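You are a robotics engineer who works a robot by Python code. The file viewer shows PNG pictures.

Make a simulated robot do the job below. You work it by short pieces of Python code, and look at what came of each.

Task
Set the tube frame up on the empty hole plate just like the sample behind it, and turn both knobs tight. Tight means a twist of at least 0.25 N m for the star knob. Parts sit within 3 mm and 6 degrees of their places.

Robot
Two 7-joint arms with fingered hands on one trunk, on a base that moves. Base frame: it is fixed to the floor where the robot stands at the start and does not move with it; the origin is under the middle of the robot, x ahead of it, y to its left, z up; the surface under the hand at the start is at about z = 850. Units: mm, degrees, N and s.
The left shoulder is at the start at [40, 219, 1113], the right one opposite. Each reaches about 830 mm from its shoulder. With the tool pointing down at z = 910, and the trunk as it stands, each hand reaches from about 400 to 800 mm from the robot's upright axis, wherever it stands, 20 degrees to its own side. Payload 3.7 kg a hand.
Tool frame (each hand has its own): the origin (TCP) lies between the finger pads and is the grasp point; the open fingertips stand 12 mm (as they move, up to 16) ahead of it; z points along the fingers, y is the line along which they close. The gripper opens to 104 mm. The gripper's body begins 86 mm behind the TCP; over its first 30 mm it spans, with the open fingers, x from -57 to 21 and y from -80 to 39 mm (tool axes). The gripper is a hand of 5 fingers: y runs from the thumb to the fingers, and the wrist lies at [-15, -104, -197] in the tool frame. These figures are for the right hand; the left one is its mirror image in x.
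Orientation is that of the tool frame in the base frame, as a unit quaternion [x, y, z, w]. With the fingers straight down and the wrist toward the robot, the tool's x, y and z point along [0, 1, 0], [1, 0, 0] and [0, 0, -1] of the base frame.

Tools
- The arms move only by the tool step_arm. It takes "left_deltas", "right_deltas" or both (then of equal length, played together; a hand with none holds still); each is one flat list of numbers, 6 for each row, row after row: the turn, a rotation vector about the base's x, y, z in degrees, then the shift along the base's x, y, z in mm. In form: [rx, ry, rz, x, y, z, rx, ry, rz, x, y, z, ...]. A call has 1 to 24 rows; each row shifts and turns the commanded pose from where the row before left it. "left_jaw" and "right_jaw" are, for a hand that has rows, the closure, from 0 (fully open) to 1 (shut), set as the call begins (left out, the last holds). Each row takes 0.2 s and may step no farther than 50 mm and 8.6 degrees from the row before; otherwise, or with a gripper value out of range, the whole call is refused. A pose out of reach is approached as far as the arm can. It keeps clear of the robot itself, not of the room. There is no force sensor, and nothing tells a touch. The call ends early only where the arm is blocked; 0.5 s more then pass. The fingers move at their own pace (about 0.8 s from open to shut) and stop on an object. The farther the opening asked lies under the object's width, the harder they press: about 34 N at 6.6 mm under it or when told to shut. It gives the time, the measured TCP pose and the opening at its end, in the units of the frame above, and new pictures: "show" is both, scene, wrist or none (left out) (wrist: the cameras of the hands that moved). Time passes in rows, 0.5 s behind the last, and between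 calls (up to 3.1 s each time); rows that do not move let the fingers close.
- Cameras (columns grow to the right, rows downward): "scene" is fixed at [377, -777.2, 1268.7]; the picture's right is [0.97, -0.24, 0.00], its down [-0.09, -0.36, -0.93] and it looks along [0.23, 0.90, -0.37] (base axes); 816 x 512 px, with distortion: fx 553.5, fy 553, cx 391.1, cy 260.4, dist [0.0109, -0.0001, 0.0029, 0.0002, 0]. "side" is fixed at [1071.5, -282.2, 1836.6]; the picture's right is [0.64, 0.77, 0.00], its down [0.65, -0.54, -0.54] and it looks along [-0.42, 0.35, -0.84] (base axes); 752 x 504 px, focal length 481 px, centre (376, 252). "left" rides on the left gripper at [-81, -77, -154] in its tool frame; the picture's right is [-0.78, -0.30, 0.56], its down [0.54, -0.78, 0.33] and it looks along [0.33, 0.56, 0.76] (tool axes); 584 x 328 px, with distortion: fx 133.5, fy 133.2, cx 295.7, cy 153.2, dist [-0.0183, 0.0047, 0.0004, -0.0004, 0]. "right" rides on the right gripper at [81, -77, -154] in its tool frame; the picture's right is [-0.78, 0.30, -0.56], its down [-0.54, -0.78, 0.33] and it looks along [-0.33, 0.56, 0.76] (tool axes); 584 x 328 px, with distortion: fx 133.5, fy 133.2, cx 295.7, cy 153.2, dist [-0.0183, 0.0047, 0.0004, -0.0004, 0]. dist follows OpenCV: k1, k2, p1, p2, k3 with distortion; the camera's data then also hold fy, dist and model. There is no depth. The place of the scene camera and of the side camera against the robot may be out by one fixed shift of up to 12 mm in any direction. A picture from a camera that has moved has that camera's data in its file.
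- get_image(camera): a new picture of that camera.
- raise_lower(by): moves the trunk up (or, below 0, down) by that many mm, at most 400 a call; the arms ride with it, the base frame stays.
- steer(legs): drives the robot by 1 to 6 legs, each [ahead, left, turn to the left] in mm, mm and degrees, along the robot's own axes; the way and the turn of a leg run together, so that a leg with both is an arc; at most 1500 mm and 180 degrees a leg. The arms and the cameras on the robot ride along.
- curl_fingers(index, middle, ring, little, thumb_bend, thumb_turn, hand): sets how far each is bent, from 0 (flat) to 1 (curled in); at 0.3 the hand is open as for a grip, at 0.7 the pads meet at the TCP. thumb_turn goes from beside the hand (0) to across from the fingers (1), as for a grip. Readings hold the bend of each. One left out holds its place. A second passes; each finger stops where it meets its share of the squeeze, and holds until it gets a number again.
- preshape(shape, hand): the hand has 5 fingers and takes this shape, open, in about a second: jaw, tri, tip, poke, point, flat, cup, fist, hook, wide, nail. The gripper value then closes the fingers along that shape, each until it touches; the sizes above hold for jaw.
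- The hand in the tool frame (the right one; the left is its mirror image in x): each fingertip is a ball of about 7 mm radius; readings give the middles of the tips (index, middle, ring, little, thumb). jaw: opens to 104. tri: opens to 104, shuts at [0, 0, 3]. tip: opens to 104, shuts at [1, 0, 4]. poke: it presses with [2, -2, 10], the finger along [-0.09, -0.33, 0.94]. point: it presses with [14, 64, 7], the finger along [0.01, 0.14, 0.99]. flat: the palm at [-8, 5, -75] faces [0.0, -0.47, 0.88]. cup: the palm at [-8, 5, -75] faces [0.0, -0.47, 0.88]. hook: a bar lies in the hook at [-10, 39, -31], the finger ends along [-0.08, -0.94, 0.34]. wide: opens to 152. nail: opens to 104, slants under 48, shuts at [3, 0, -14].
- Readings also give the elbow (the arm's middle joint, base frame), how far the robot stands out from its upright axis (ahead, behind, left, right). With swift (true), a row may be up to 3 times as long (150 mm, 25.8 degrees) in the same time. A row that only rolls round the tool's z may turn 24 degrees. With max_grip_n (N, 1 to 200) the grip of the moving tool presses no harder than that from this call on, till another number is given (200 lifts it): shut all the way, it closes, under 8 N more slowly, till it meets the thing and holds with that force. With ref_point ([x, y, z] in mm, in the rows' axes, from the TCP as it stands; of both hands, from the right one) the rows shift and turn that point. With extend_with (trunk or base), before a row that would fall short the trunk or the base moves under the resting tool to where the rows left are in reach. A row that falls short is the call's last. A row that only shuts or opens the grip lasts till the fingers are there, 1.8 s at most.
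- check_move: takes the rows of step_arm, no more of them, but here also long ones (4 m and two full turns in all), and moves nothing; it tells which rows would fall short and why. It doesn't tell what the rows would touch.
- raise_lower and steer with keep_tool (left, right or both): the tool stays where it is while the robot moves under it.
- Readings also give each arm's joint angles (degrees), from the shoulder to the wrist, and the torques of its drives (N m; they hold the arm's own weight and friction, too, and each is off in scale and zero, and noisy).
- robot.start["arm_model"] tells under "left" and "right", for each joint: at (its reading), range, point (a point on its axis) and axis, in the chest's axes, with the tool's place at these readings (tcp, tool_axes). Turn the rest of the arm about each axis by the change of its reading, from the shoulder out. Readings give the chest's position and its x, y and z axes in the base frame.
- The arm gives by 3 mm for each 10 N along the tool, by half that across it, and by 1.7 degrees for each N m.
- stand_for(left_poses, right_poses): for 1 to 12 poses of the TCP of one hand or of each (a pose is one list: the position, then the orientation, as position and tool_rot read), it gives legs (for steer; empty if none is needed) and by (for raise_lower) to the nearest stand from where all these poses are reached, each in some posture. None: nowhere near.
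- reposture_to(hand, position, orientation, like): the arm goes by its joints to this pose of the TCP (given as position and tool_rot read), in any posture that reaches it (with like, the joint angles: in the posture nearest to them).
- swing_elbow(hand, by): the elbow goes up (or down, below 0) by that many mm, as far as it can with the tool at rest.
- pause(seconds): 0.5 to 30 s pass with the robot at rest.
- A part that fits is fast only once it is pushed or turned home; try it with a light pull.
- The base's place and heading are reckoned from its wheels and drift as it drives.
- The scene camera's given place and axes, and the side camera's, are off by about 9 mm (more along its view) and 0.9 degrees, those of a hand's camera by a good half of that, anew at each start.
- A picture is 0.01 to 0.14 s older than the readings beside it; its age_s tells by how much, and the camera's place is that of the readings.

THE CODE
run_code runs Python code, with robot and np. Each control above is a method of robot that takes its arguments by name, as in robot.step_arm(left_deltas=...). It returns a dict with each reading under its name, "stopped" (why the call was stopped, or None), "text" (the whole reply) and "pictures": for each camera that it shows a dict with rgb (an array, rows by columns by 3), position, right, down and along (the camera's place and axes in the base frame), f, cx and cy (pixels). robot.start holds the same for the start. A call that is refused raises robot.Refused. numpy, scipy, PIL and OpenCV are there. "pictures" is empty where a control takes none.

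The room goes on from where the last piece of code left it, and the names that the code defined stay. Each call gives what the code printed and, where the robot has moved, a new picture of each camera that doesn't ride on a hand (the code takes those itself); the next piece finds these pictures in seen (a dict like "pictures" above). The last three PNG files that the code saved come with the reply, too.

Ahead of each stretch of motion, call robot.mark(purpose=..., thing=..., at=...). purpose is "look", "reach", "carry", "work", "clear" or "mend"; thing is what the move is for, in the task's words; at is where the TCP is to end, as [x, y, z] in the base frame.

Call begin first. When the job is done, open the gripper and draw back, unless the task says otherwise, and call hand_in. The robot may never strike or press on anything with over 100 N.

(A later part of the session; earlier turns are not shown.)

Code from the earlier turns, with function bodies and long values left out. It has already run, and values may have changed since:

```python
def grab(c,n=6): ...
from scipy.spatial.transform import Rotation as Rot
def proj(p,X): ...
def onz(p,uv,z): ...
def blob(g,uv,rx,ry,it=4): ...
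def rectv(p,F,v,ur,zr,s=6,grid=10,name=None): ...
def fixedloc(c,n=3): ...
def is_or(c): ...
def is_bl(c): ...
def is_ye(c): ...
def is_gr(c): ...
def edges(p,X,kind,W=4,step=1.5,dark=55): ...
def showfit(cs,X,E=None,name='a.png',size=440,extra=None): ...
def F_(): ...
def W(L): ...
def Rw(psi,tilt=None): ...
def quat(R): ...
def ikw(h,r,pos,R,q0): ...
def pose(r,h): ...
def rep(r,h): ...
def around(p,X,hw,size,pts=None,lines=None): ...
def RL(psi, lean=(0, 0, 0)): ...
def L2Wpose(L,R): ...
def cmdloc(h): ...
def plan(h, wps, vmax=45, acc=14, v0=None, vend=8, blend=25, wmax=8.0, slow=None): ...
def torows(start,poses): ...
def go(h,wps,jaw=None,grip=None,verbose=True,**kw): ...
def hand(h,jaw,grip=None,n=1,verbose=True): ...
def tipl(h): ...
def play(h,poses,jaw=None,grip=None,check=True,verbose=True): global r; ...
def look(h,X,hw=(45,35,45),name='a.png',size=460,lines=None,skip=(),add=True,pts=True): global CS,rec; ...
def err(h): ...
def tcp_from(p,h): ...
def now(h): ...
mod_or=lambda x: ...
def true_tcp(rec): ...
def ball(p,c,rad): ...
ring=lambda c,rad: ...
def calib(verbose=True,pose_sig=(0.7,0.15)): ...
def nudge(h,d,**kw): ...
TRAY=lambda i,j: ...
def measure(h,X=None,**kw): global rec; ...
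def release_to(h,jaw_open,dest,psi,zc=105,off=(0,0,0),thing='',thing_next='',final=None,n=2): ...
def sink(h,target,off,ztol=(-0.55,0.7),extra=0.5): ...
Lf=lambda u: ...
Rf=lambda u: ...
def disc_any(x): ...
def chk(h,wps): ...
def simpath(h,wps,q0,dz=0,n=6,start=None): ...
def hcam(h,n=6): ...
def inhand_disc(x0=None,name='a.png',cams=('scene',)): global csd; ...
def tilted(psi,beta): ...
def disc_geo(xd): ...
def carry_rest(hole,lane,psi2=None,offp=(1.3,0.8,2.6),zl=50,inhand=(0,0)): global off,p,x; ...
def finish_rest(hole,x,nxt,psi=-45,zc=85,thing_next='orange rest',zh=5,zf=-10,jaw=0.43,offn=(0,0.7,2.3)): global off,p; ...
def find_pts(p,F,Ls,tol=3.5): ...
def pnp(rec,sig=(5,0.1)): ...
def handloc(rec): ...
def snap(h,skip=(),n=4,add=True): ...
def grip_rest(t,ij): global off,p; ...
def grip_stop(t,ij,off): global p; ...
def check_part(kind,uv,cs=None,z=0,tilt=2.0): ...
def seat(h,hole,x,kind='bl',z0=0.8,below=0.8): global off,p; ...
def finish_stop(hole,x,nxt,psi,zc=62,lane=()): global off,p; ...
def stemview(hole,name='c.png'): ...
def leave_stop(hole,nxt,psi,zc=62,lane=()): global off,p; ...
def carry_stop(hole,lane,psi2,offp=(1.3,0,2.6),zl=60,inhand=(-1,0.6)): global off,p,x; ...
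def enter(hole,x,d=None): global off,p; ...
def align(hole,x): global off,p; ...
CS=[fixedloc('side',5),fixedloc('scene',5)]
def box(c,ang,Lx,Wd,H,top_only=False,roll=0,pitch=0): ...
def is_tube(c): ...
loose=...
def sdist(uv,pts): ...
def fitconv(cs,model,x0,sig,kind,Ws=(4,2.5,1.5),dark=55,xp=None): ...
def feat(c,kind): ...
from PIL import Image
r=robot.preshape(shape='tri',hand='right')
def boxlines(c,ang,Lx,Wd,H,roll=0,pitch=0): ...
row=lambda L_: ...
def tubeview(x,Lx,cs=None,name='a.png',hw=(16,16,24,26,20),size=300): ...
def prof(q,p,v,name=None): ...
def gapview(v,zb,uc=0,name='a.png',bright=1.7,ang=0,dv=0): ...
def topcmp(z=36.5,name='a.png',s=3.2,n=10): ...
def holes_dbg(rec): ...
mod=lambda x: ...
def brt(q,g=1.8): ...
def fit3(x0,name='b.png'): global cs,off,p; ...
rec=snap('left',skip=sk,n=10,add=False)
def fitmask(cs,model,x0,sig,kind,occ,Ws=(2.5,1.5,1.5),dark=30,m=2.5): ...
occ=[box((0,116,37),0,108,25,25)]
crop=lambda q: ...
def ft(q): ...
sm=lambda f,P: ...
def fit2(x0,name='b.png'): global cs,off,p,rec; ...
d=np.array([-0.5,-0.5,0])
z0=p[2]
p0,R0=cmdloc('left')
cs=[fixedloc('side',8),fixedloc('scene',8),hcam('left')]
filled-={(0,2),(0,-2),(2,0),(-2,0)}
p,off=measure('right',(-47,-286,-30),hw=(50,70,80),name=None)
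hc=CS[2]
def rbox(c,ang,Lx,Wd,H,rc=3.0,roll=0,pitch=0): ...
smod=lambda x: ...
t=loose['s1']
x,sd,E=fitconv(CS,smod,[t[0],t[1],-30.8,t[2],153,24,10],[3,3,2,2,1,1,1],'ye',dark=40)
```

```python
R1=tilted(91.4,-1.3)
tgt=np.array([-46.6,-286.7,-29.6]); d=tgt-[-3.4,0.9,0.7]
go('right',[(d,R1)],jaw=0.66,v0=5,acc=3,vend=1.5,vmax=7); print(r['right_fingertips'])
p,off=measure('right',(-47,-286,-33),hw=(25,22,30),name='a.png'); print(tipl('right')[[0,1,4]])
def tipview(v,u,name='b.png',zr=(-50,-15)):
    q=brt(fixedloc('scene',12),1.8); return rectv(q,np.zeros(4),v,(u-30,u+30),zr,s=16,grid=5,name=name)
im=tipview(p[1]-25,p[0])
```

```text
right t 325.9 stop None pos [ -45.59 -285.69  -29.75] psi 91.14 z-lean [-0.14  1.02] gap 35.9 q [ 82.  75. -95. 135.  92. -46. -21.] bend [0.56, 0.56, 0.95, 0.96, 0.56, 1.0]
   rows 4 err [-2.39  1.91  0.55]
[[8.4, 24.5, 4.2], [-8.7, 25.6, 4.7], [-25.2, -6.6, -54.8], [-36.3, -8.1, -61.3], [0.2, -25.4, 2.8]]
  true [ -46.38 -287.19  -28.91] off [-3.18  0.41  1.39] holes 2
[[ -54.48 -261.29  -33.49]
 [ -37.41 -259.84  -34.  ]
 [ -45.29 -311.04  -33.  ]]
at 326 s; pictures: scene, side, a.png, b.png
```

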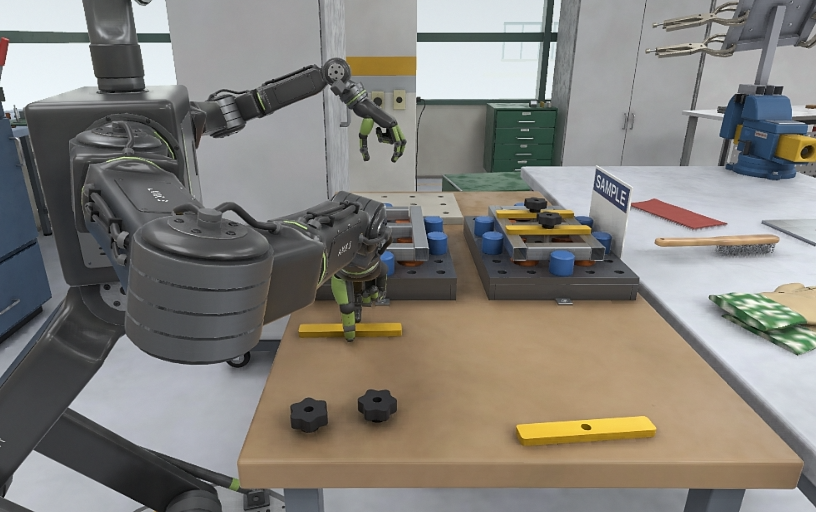

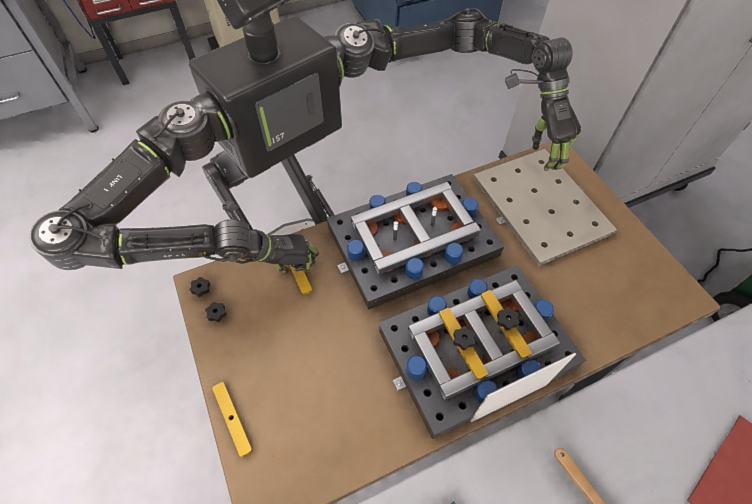

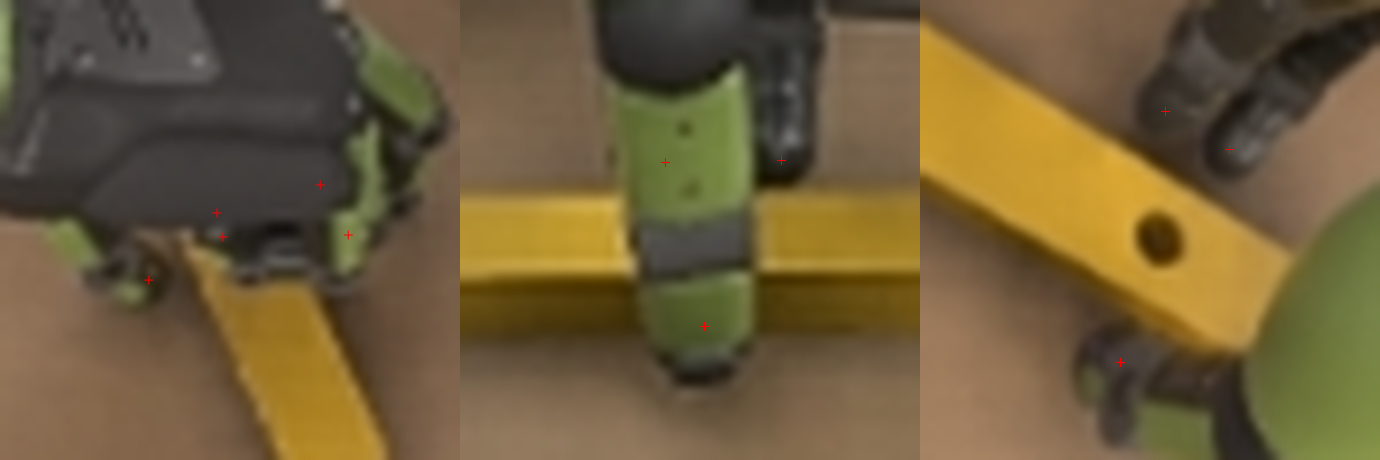

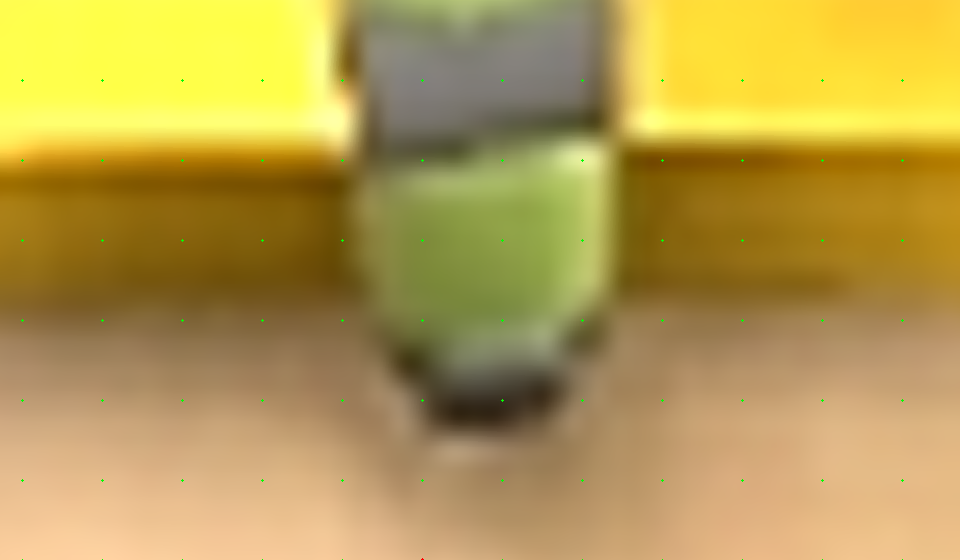

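```python
hand('right',1.0,grip=10,n=5); print(r['right_fingertips'])
p,off=measure('right',(-47,-286,-33),hw=(25,22,30),name='a.png'); print(tipl('right')[[0,1,4]])
im=tipview(p[1]-18,p[0])
x,sd,E=fitconv(CS,lambda x:rbox(x[:3],x[3],153.1,23.3,9.5,3,x[4],x[5]),[-46.6,-286.7,-31.4,1.4,0,0],[3,3,2,2,3,2],'ye',dark=40); print(x,sd,[len(e) for e in E])
```

```text
right t 328.0 stop None pos [ -45.85 -285.86  -29.75] psi 91.14 z-lean [-0.14  1.02] gap 18.7 q [ 82.  75. -95. 135.  92. -46. -21.] bend [0.63, 0.63, 1.0, 1.0, 0.62, 1.0]
   rows 5 err [-2.65  1.74  0.55]
[[7.7, 15.9, 3.7], [-8.5, 16.3, 3.7], [-25.7, -6.0, -63.3], [-35.5, -6.6, -69.2], [0.0, -17.7, 2.7]]
  true [ -46.44 -287.31  -28.95] off [-3.24  0.29  1.35] holes 2
[[ -53.88 -270.05  -33.14]
 [ -37.69 -269.33  -33.17]
 [ -45.51 -303.51  -32.76]]
[ -46.69 -286.88  -31.75    1.31    0.36    0.03] [0.17 0.18 0.15 0.21 0.61 0.18] [38, 129, 65]
at 328 s; pictures: scene, side, a.png, b.png
```

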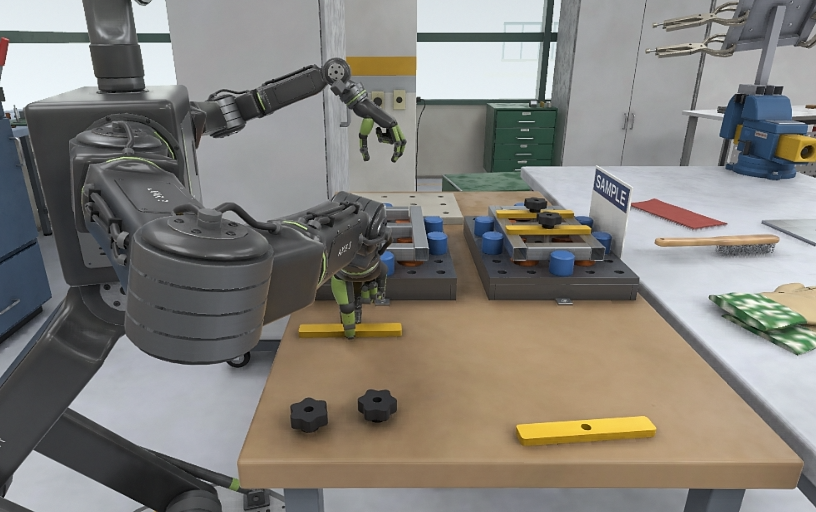

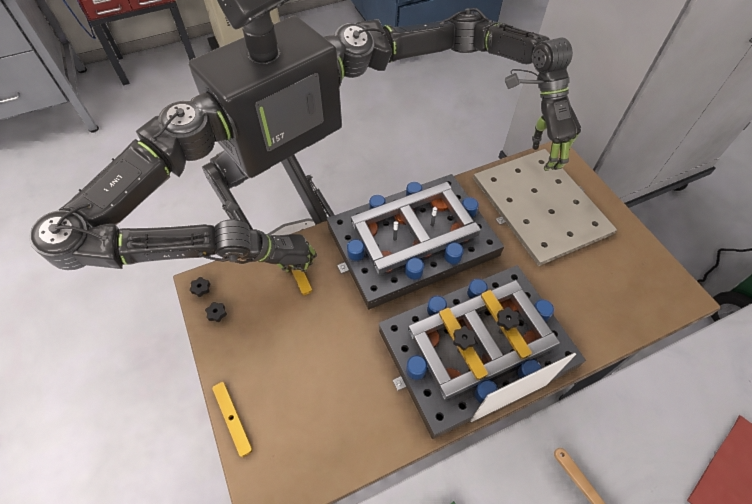

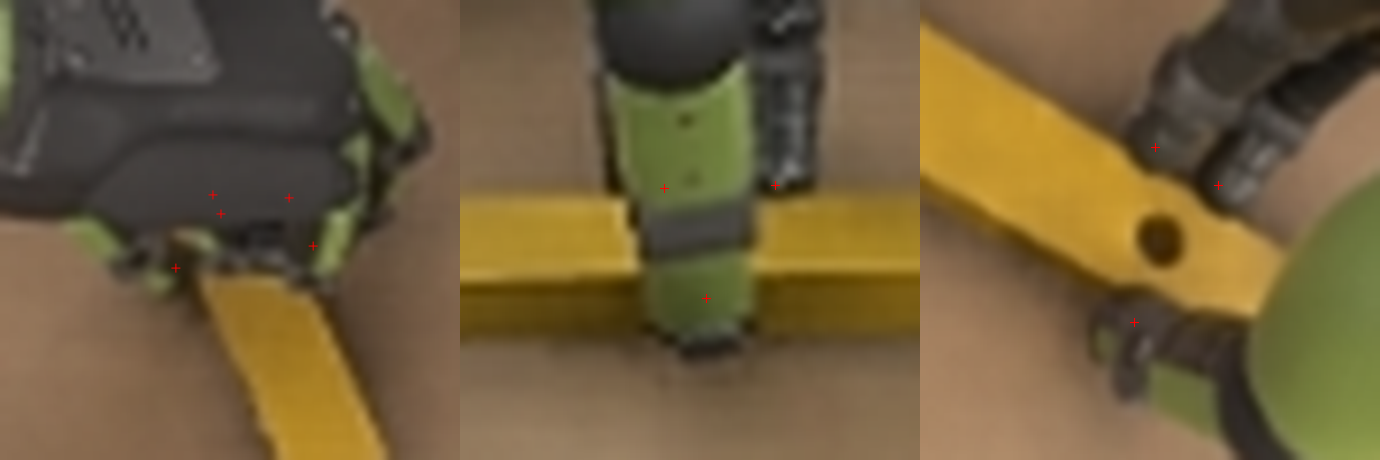

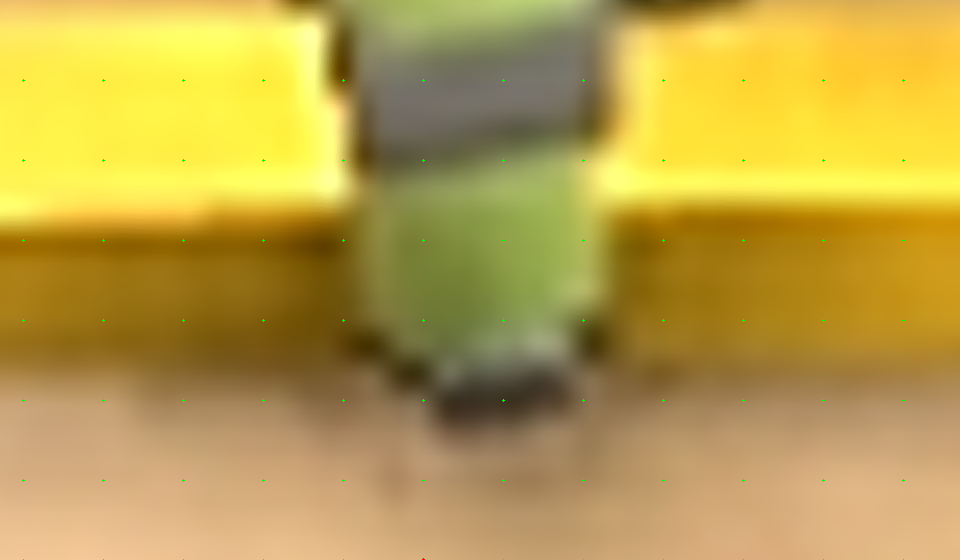

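```python
robot.mark(purpose='carry',thing='yellow strap',at=W((0,-50,49)).tolist())
nudge('right',(0,0,14),v0=2,acc=3,vend=5,vmax=6); print(r['right_fingertips'])
p,off=measure('right',(-47,-286,-20),hw=(45,70,40),name='a.png')
sm6=lambda x:rbox(x[:3],x[3],153.1,23.3,9.5,3,x[4],x[5])
x,sd,E=fitconv(CS,sm6,[p[0]-0.2,p[1]+0.4,p[2]-2.8,1.4,0,0],[3,3,3,2,4,3],'ye',dark=40); print(x,sd,[len(e) for e in E],x[:3]-p)
```

```text
right t 329.0 stop None pos [ -45.78 -286.56  -14.75] psi 91.14 z-lean [-0.14  1.02] gap 18.9 q [ 83.  76. -93. 136.  94. -48. -21.] bend [0.63, 0.63, 1.0, 1.0, 0.62, 1.0]
   rows 3 err [-2.58  1.04  1.55]
[[7.7, 15.9, 3.7], [-8.5, 16.3, 3.7], [-25.0, -5.2, -66.7], [-37.1, -5.8, -71.1], [0.0, -17.7, 2.7]]
  true [ -46.27 -286.75  -15.39] off [-3.07  0.85  0.91] holes 2
[ -46.51 -286.4   -19.48    0.77    2.65   -1.26] [0.19 0.18 0.14 0.21 0.56 0.17] [38, 137, 79] [-0.25  0.35 -4.08]
at 329 s; pictures: scene, side, a.png
```

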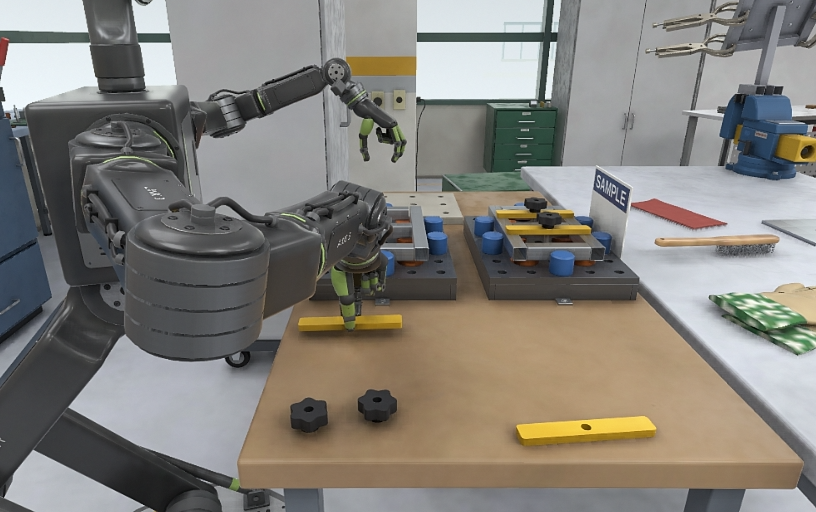

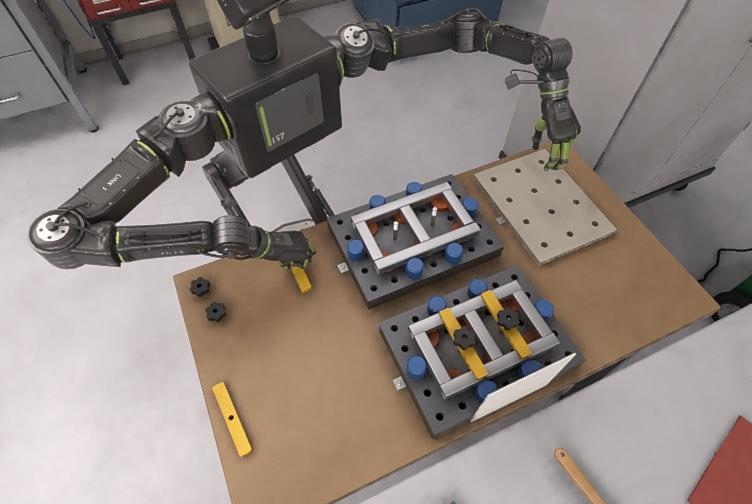

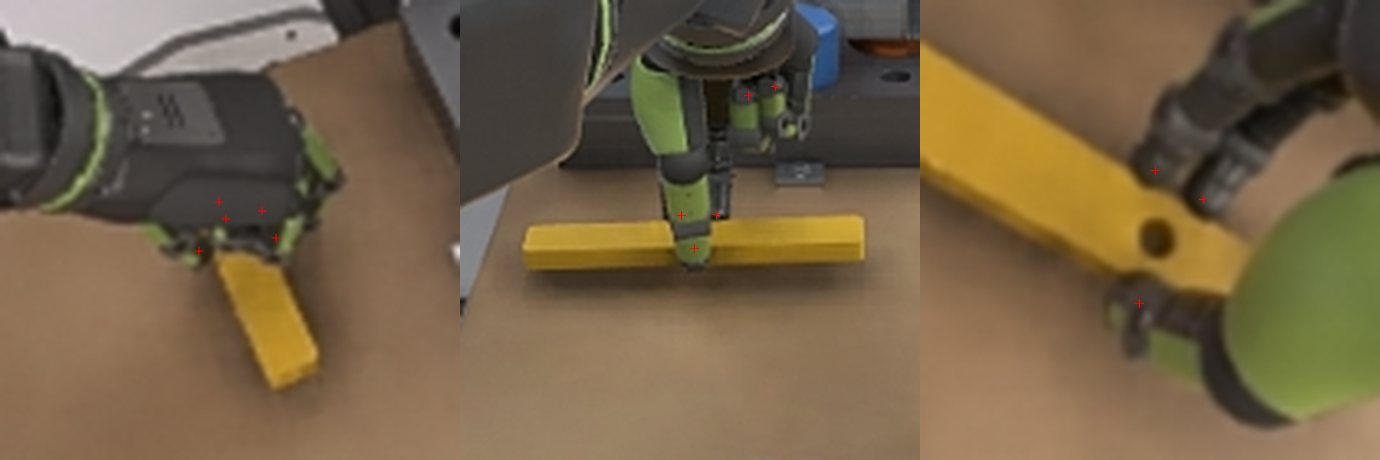

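```python
def holepx(q,guess=None):
    g=q['rgb'][...,0].astype(float)
    return blob(g,guess,4.6,5.2)
qa=grab('right',10); g0=proj(CS[2],x[:3])[0]; ha=holepx(qa,g0)
r=robot.pause(seconds=1.5)
qb=grab('right',10); hb=holepx(qb,g0); print(ha,hb,hb-ha, r['right_finger_gap'])
p,off=measure('right',(-47,-286,-20),hw=(45,70,40),name=None)
x,sd,E=fitconv(CS,sm6,[p[0]-0.2,p[1]+0.4,p[2]-3.5,1.4,0,0],[3,3,3,2,4,3],'ye',dark=40); print(x,sd,[len(e) for e in E],x[:3]-p)
print('px per mm down',proj(CS[2],x[:3]-[0,0,1])-proj(CS[2],x[:3]))
im=tipview(p[1]-12,p[0],zr=(-36,-1))
```

```text
[294.81 179.17] [294.81 179.12] [ 0.   -0.05] 18.9
  true [ -46.35 -286.96  -15.67] off [-3.15  0.64  0.63] holes 2
[ -46.61 -286.98  -18.69    0.86    2.7    -1.17] [0.19 0.2  0.15 0.25 0.56 0.18] [34, 137, 65] [-0.26 -0.01 -3.02]
px per mm down [[-0.38  0.13]]
at 331 s; pictures: scene, side, b.png
```

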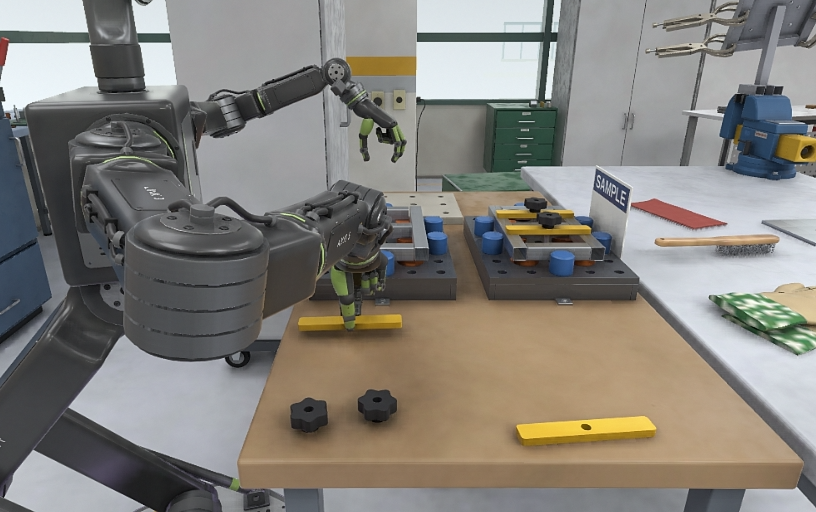

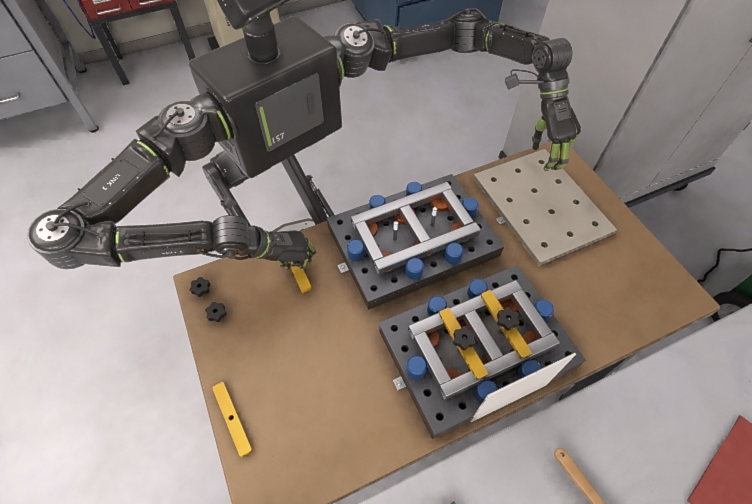

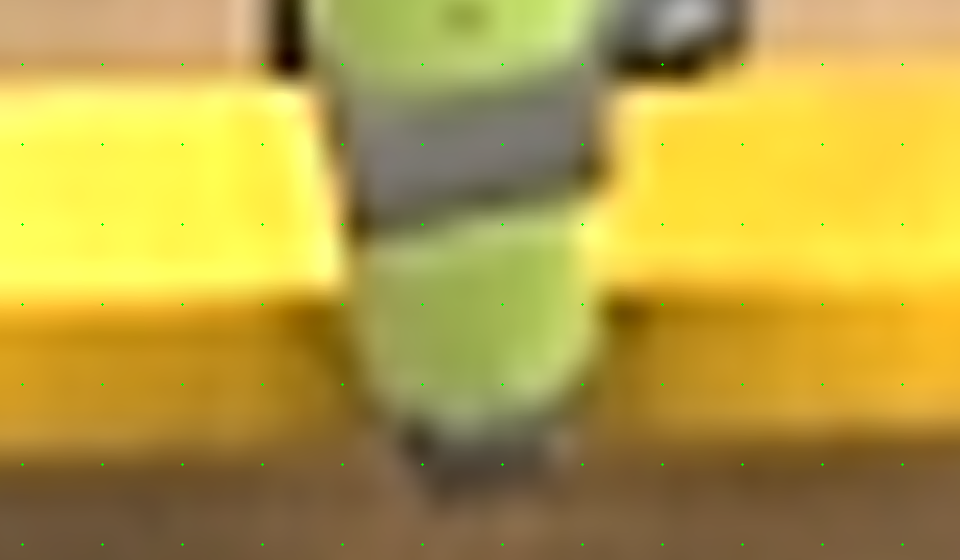

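```python
p0,R0=cmdloc('right'); R1=RL(90.55,(-0.7,1.2,0)); d=np.array([0.2,-50.1,80.3])-[-3.1,0.7,0.0]
wps=[((p0[0]+4,p0[1]+4,66),R0),((d[0]-8,-135,88),R1),((d[0],d[1],86),R1),(d,R1)]
go('right',wps,v0=3,acc=5,vmax=28,vend=2,blend=30); print(r['right_fingertips'])
p,off=measure('right',(0,-50,70),hw=(45,60,40),name='a.png'); holes_dbg(rec)
x,sd,E=fitconv(CS,sm6,[p[0]-0.2,p[1]+0.2,p[2]-3.3,0,0,0],[3,3,3,2,4,3],'ye',dark=40); print(x,sd,[len(e) for e in E],x[:3]-p)
hp=holepx(CS[2],hb); print(hp,onz(CS[2],hp[None],x[2]))
showfit(CS,sm6(x),E,'b.png',size=500)
```

```text
right t 334.9 stop None pos [ -0.73 -49.09  82.15] psi 90.46 z-lean [-1.19 -0.62] gap 0.0 q [ 97.  26. -88. 105.  95. -56.   5.] bend [0.7, 0.71, 1.0, 1.0, 0.7, 1.0]
   rows 16 err [-4.03  1.71  1.85]
[[7.8, 3.0, 4.0], [-9.8, 3.2, 2.6], [-25.0, -4.4, -65.4], [-36.9, -5.9, -70.7], [-0.4, -3.5, 2.1]]
  true [ -0.02 -49.71  80.61] off [-3.32  1.09  0.31] holes 7
[(np.int64(-2), np.int64(-3)), (np.int64(-2), np.int64(-2)), (np.int64(-2), np.int64(0)), (np.int64(-2), np.int64(3)), (np.int64(-1), np.int64(-3)), (np.int64(1), np.int64(-3)), (np.int64(2), np.int64(-3))] [[-0.08, 0.07], [-0.03, -0.04], [0.01, 0.07], [0.16, 0.09], [0.03, -0.02], [0.06, -0.04], [-0.07, -0.11]]
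[ -0.2  -50.99  69.7    0.4   -0.04  -0.49] [3.   1.87 1.66 1.82 3.94 2.73] [0, 5, 7] [ -0.18  -1.27 -10.91]
[292.75 175.16] [[ -1.89 -42.65  69.7 ]]
at 335 s; pictures: scene, side, a.png, b.png
```

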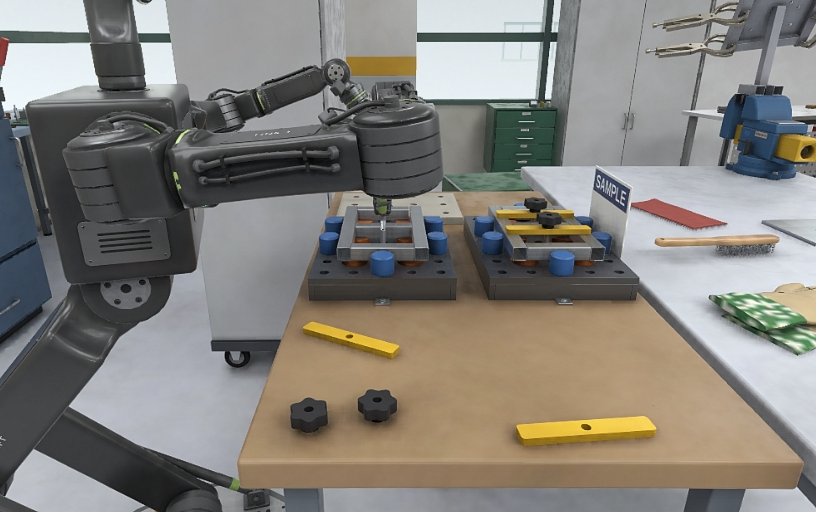

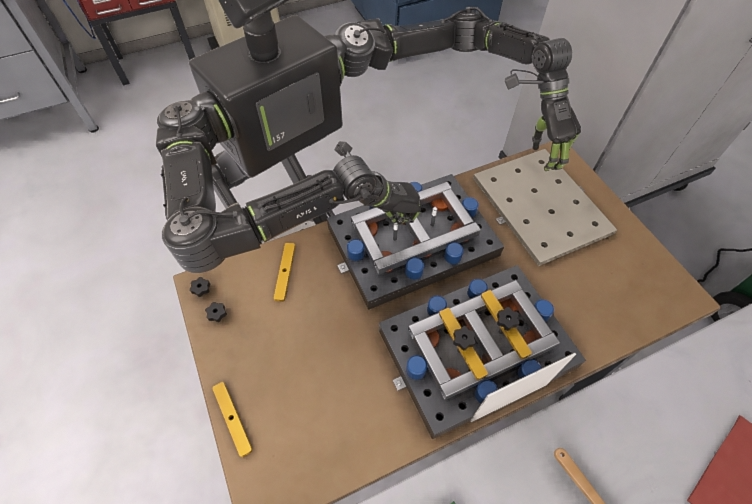

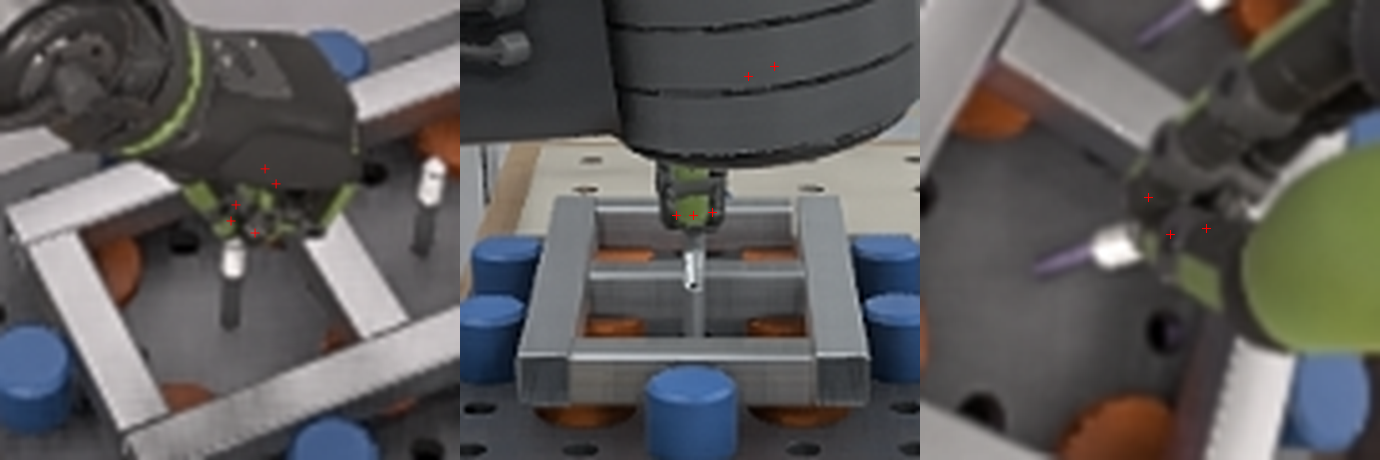

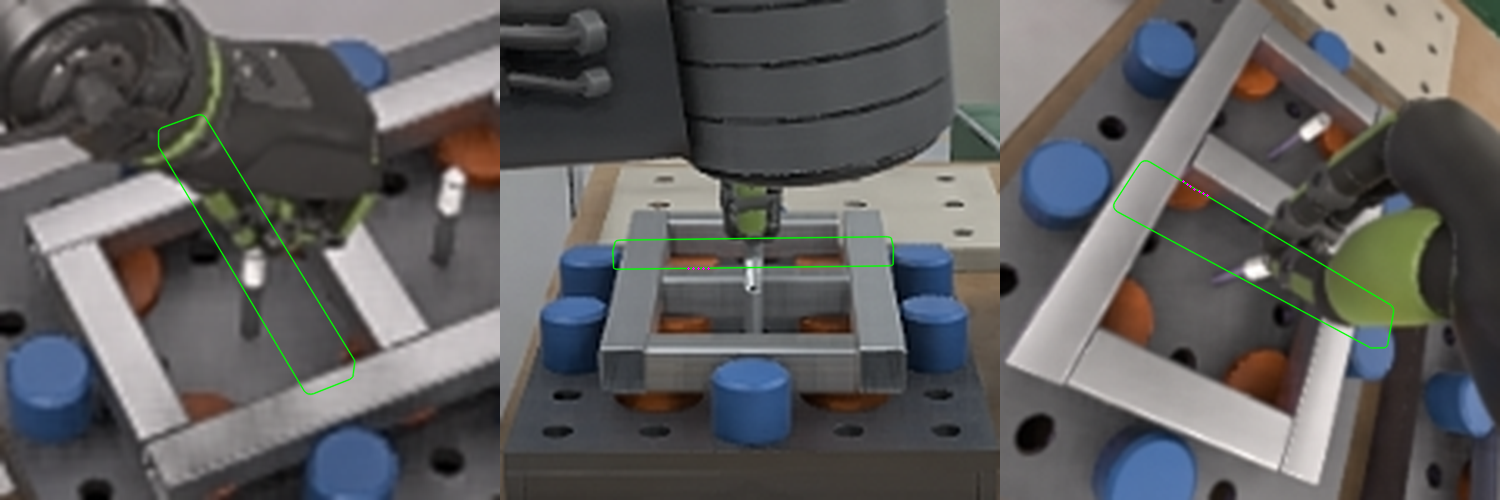

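```python
cs=[fixedloc('side',8),fixedloc('scene',8)]
a_=onz(cs[0],np.array([[290,245],[279,297],[285,270]]),-31); print(a_)
ang=np.degrees(np.arctan2(*(a_[1]-a_[0])[[1,0]]))
x,sd,E=fitconv(cs,sm6,[a_[2,0],a_[2,1],-31.4,ang,0,0],[5,5,0.5,4,0.5,0.3],'ye',dark=40,Ws=(5,3,2,1.5)); print(x,sd,[len(e) for e in E])
loose['s1']=np.array([x[0],x[1],x[3]]); showfit(cs,sm6(x),E,'b.png',size=500)
topcmp(36.5)
print(r['right_joint torques'])
```

```text
[[-106.35 -278.83  -31.  ]
 [  17.76 -347.7   -31.  ]
 [ -44.29 -312.5   -31.  ]]
[ -46.34 -314.82  -31.05  -28.68    0.04   -0.08] [0.22 0.2  0.12 0.17 0.38 0.13] [86, 144]
[14.24, 0.16, 7.03, -1.71, -0.02, 0.77, -0.02]
at 335 s; pictures: b.png, a.png
```

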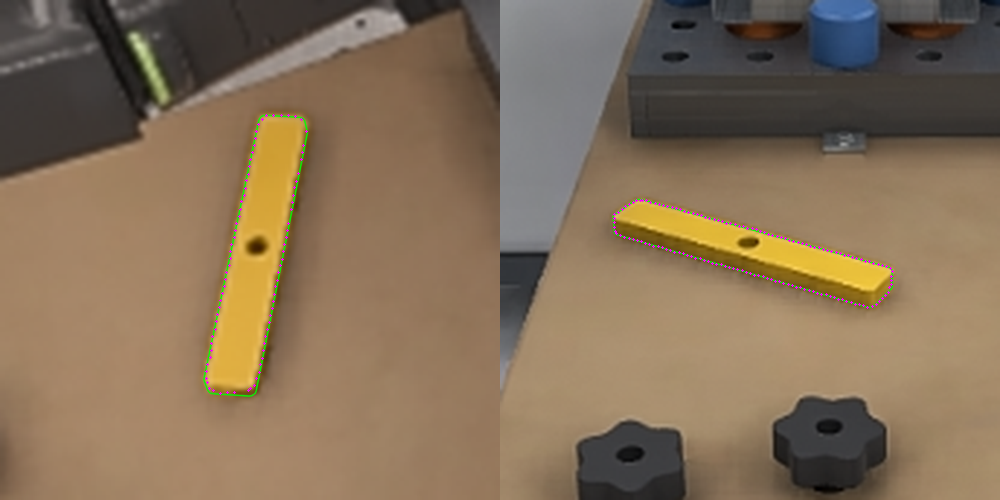

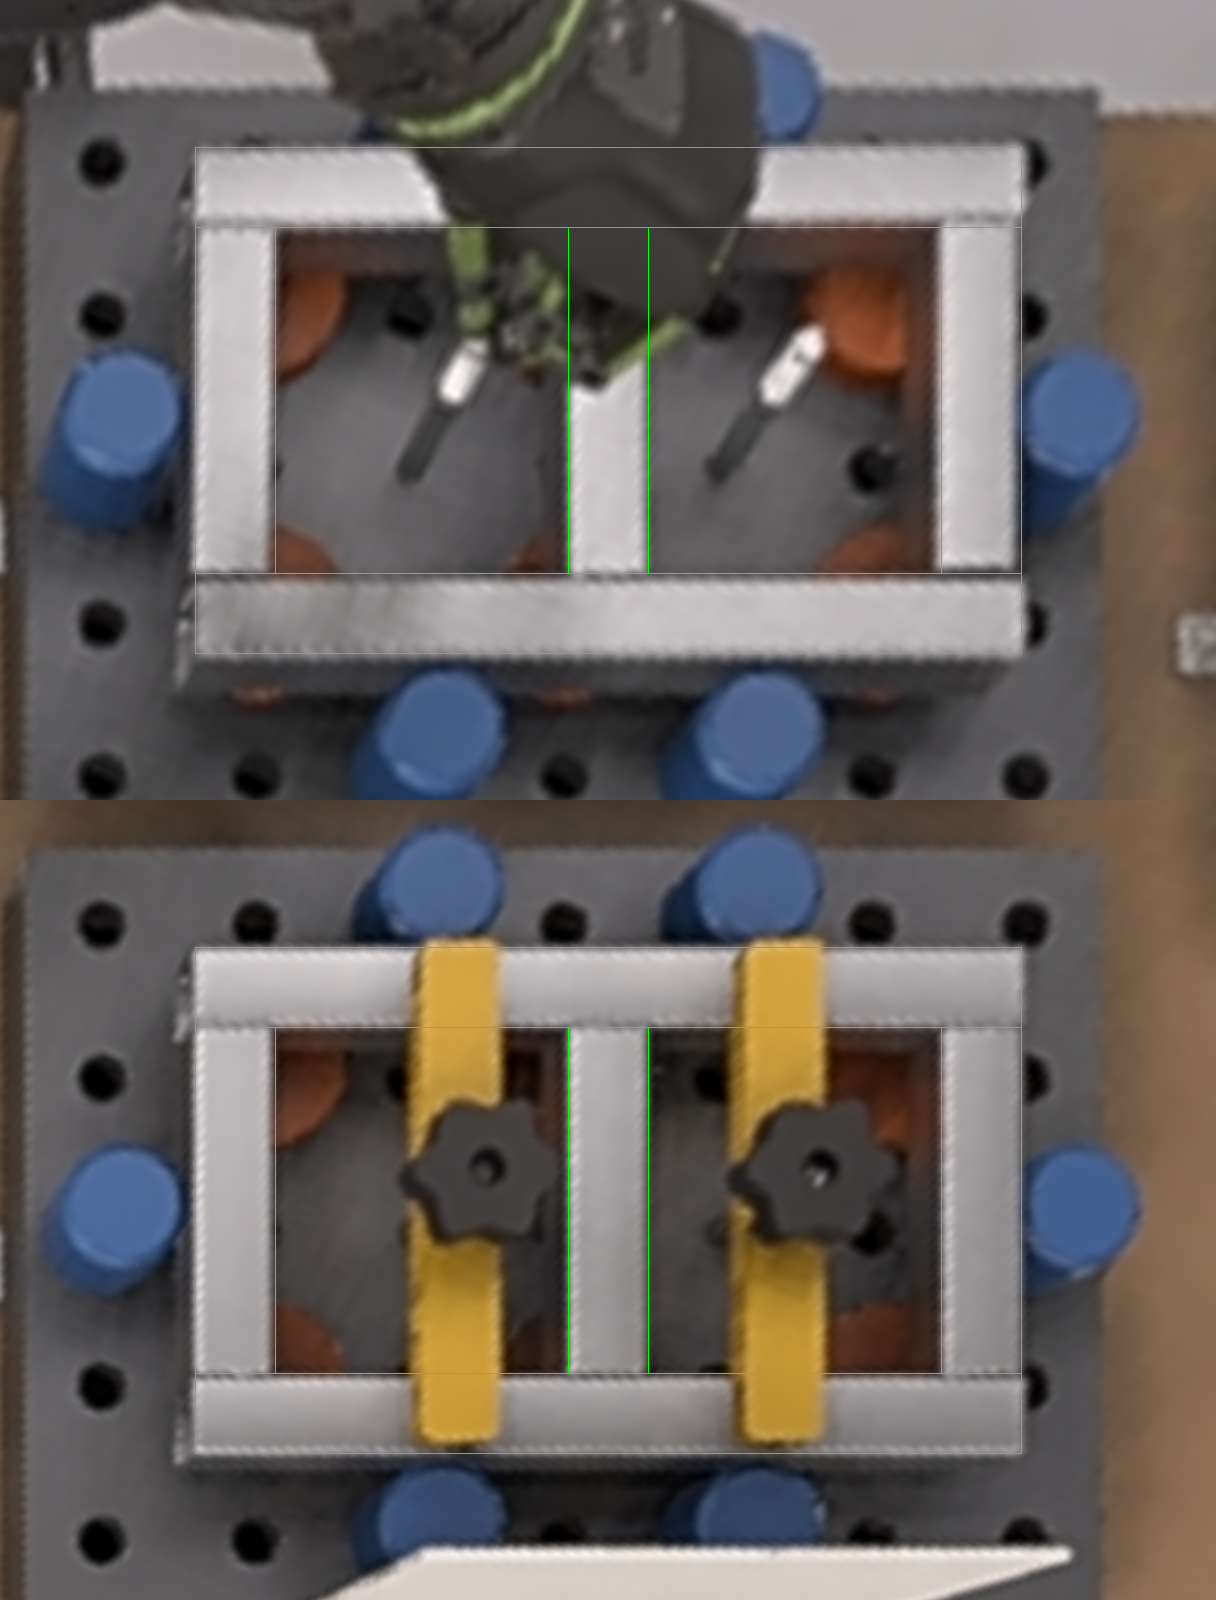

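```python
t=loose['s1']; p0,R0=cmdloc('right'); R1=RL(t[2]+90); d=np.array([t[0],t[1],-2.0])-[-3.2,0.7,0.9]
wps=[((p0[0],p0[1]-25,92),R0),((-10,-190,80),RL(85)),((d[0],d[1],30),R1),(d,R1)]
print(chk('right',wps)); simpath('right',wps+[(d-[0,0,45],R1)],r['right_joint angles'])
q=brt(fixedloc('scene',12),1.3); s2=loose['s2']
Image.fromarray(np.hstack([around(q,(t[0],t[1],-35),60,720),around(q,(s2[0],s2[1],-35),80,720)])).save('a.png')
```

```text
right hand would fall short: row 3, 4 (row 3: joint 4 at its end (1 is at the shoulder); short by 34.0 mm and 6.0 degrees; the last pose is in reach with the trunk moved by 100.0 mm; with extend_with the robot looks for a place from which the rows are in reach)
right fingertips at the last pose, as now bent (base frame): [[493.0, -82.0, 886.0], [505.0, -93.0, 887.0], [511.0, -110.0, 955.0], [520.0, -118.0, 961.0], [494.0, -92.0, 888.0]]
[  3. -76.  92.] q [ 88.  29. -76. 108.  92. -66.   3.] emax 0.0 min margin 36 elbow [  20. -464.  225.]
[ -10 -190   80] q [ 83.  52. -72. 126.  92. -66.   4.] emax 0.0 min margin 17 elbow [ -29. -580.  210.]
[ -43. -316.   30.] q [ 70.  85. -70. 143.  78. -56.  19.] emax 40.8 min margin 1 elbow [-167. -695.  219.]
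[ -43. -316.   -3.] q [ 59.  85. -68. 143.  70. -52.  19.] emax 40.8 min margin 1 elbow [-167. -695.  210.]
[ -43. -316.  -48.] q [ 47.  82. -67. 143.  58. -47.  21.] emax 33.9 min margin 1 elbow [-164. -692.  193.]
at 335 s; pictures: scene, side, a.png
```

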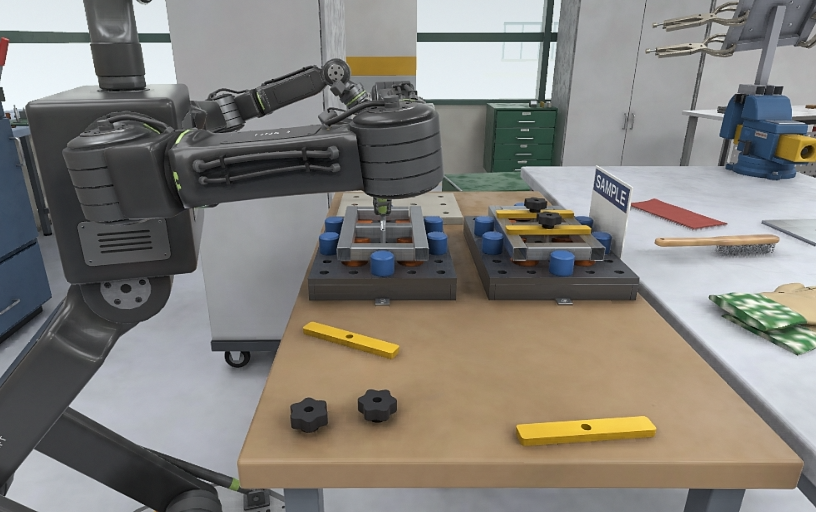

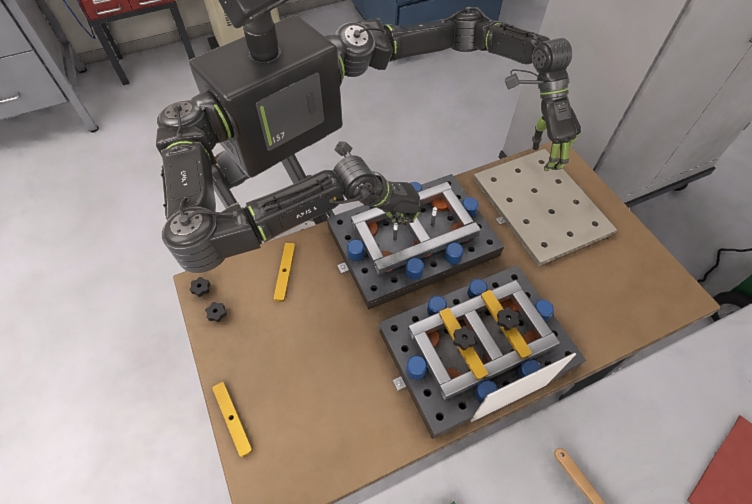

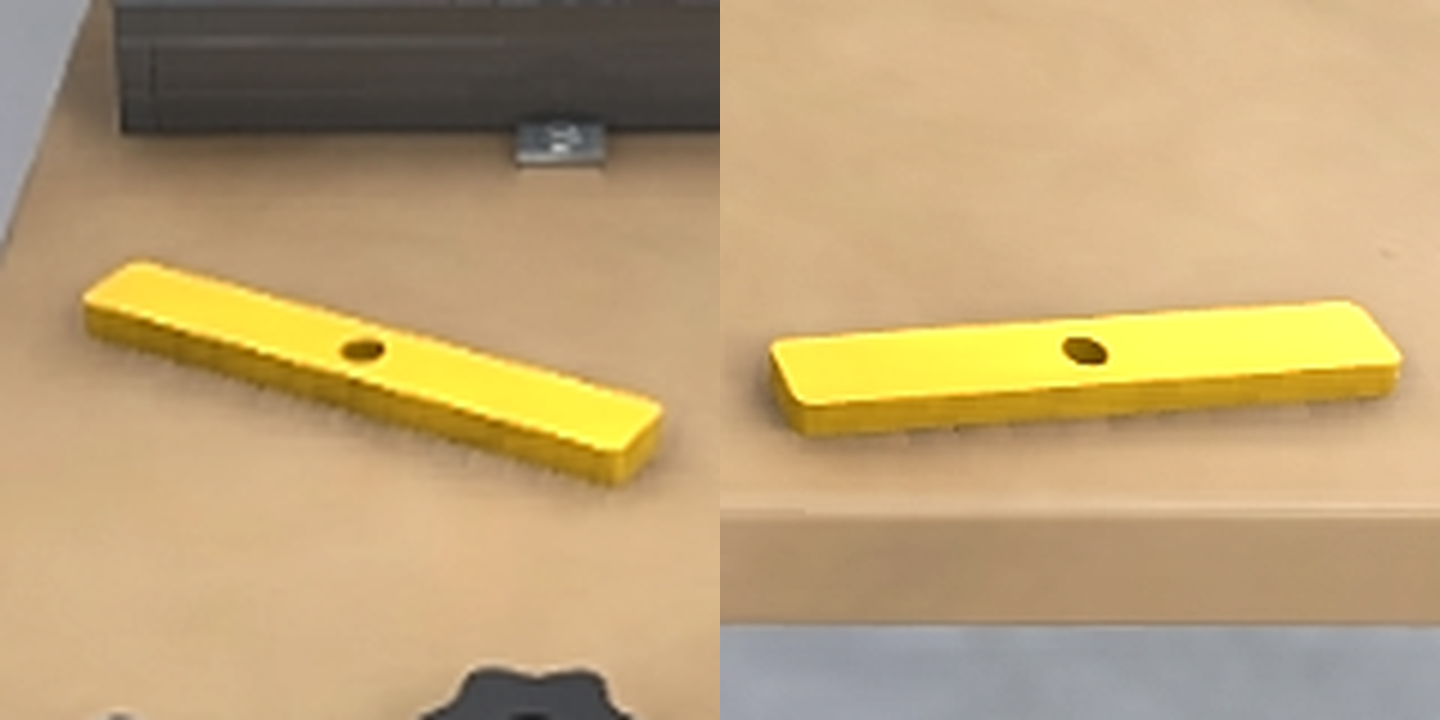

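```python
t=loose['s1']; R1=RL(t[2]-90); 
wps=[((20,100,110),RL(-50)),((0,-150,100),RL(-95)),((t[0],t[1],20),R1),((t[0],t[1],-45),R1),((t[0],t[1],90),R1),((0,-50,85),RL(-90)),((0,-50,40),RL(-90)),((0,50,85),RL(-90)),((0,50,40),RL(-90))]
simpath('left',wps,r['left_joint angles'])
s2=loose['s2']; R2=RL(s2[2]+90)
wps2=[((3,-80,95),RL(90)),((s2[0]+3,s2[1],30),R2),((s2[0]+3,s2[1],-42),R2),((s2[0]-20,s2[1]+150,-20),R2)]
simpath('right',wps2,r['right_joint angles']); print(chk('right',wps2))
```

```text
[ 20 100 110] q [ 78.  54. -59. 102.  99. -77. -18.] emax 0.0 min margin 37 elbow [-279.  310.  197.]
[   0 -150  100] q [ 84.  19. -70.  95. 107. -78. -34.] emax 0.0 min margin 36 elbow [-133.  182.  204.]
[ -46. -315.   20.] q [ 79.  -8. -80.  81. 104. -75. -49.] emax 0.0 min margin 15 elbow [-93.  38. 171.]
[ -46. -315.  -45.] q [ 71.  -8. -83.  79.  98. -72. -53.] emax 0.0 min margin 15 elbow [-104.   36.  130.]
[ -46. -315.   90.] q [ 87.  -9. -75.  80. 111. -78. -46.] emax 0.0 min margin 14 elbow [-88.  35. 217.]
[  0 -50  85] q [ 82.  35. -69.  99. 110. -79. -41.] emax 0.0 min margin 22 elbow [-187.  249.  197.]
[  0 -50  40] q [ 76.  35. -70. 100. 106. -76. -43.] emax 0.0 min margin 36 elbow [-194.  250.  171.]
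[ 0 50 85] q [ 81.  45. -67.  94. 115. -86. -54.] emax 0.0 min margin 29 elbow [-234.  286.  199.]
[ 0 50 40] q [ 76.  46. -69.  95. 112. -82. -57.] emax 0.0 min margin 29 elbow [-240.  287.  179.]
[  3 -80  95] q [ 89.  31. -76. 110.  91. -66.   4.] emax 0.0 min margin 34 elbow [  18. -471.  227.]
[ 234. -518.   30.] q [  81.   52.  -65.   35.  109. -100.  -95.] emax 0.0 min margin 14 elbow [ -30. -581.  205.]
[ 234. -518.  -42.] q [  72.   50.  -60.   31.  107.  -96. -101.] emax 0.0 min margin 15 elbow [ -29. -571.  170.]
[ 211. -368.  -20.] q [ 67.  50. -58.  65. 106. -84. -71.] emax 0.0 min margin 21 elbow [ -36. -576.  154.]
every row is in reach
right fingertips at the last pose, as now bent (base frame): [[723.0, -199.0, 869.0], [739.0, -202.0, 870.0], [754.0, -212.0, 938.0], [766.0, -214.0, 944.0], [730.0, -206.0, 871.0]]
at 335 s; pictures: scene, side
```

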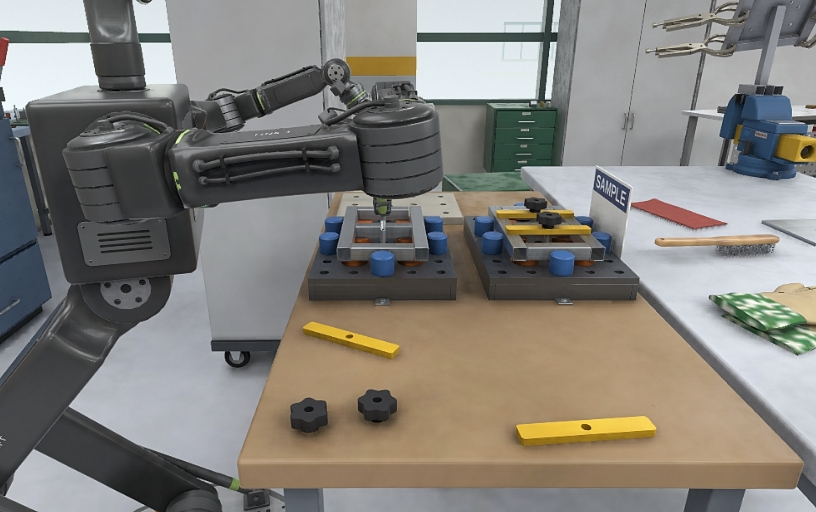

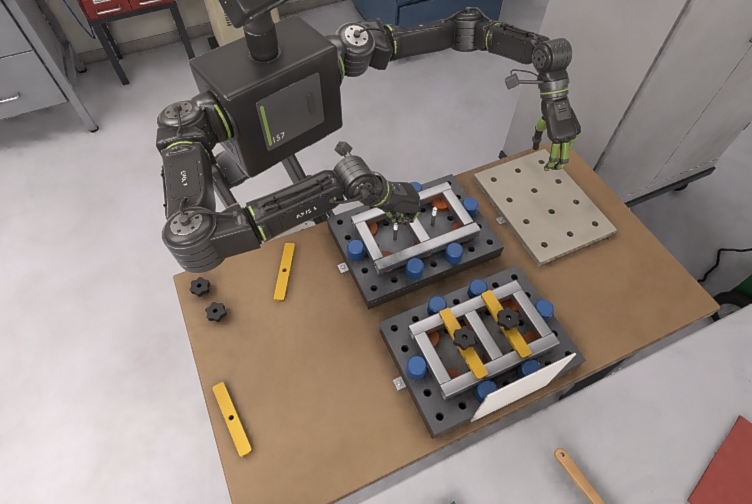

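```python
s2=loose['s2']; p0,R0=cmdloc('right'); R2=RL(s2[2]+90)
robot.mark(purpose='reach',thing='yellow strap',at=W((s2[0],s2[1],-33)).tolist())
d=np.array([s2[0],s2[1],25.0])-[-2.5,0.7,0.5]
go('right',[((p0[0]+10,p0[1]-25,94),R0),((d[0]-30,d[1]+60,55),R2),(d,R2)],jaw=0.3,v0=6,acc=12,vmax=48,vend=10,blend=40)
r=robot.preshape(shape='nail',hand='right'); print(r['right_fingertips'],r['right_finger_gap'],r['right_bend'])
go('right',[(d+[3,0,-38],R2)],jaw=1-34/104,v0=8,acc=6,vmax=10,vend=5); print(r['right_fingertips'])
p,off=measure('right',(s2[0],s2[1],-20),hw=(30,45,45),name='a.png')
```

```text
right t 338.2 stop None pos [ 230.17 -519.13   27.45] psi 95.52 z-lean [0. 0.] gap 74.1 q [ 84.  55. -76.  39. 118. -97. -94.] bend [0.42, 0.42, 0.95, 0.96, 0.41, 0.99]
   rows 14 err [-3.79 -0.41  2.95]
[[-0.3, 56.9, 2.9], [-8.5, -4.5, -41.9], [-25.7, -7.4, -54.2], [-36.1, -7.9, -61.7], [0.4, -60.4, 1.8]] 102.4 [0.31, 0.9, 0.95, 0.96, 0.3, 0.98]
right t 341.2 stop None pos [ 232.44 -516.69  -12.05] psi 95.75 z-lean [-0.09 -0.13] gap 34.9 q [ 79.  54. -75.  37. 118. -94. -97.] bend [0.68, 0.93, 0.95, 0.96, 0.49, 1.0]
   rows 5 err [-4.52  2.02  1.45]
[[1.9, 24.9, -14.1], [-8.9, -4.0, -46.7], [-25.7, -7.4, -54.2], [-35.8, -8.1, -60.8], [2.6, -24.5, -14.4]]
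  true [ 233.   -517.36  -11.93] off [-3.96  1.36  1.57] holes 0
at 341 s; pictures: scene, side, a.png
```

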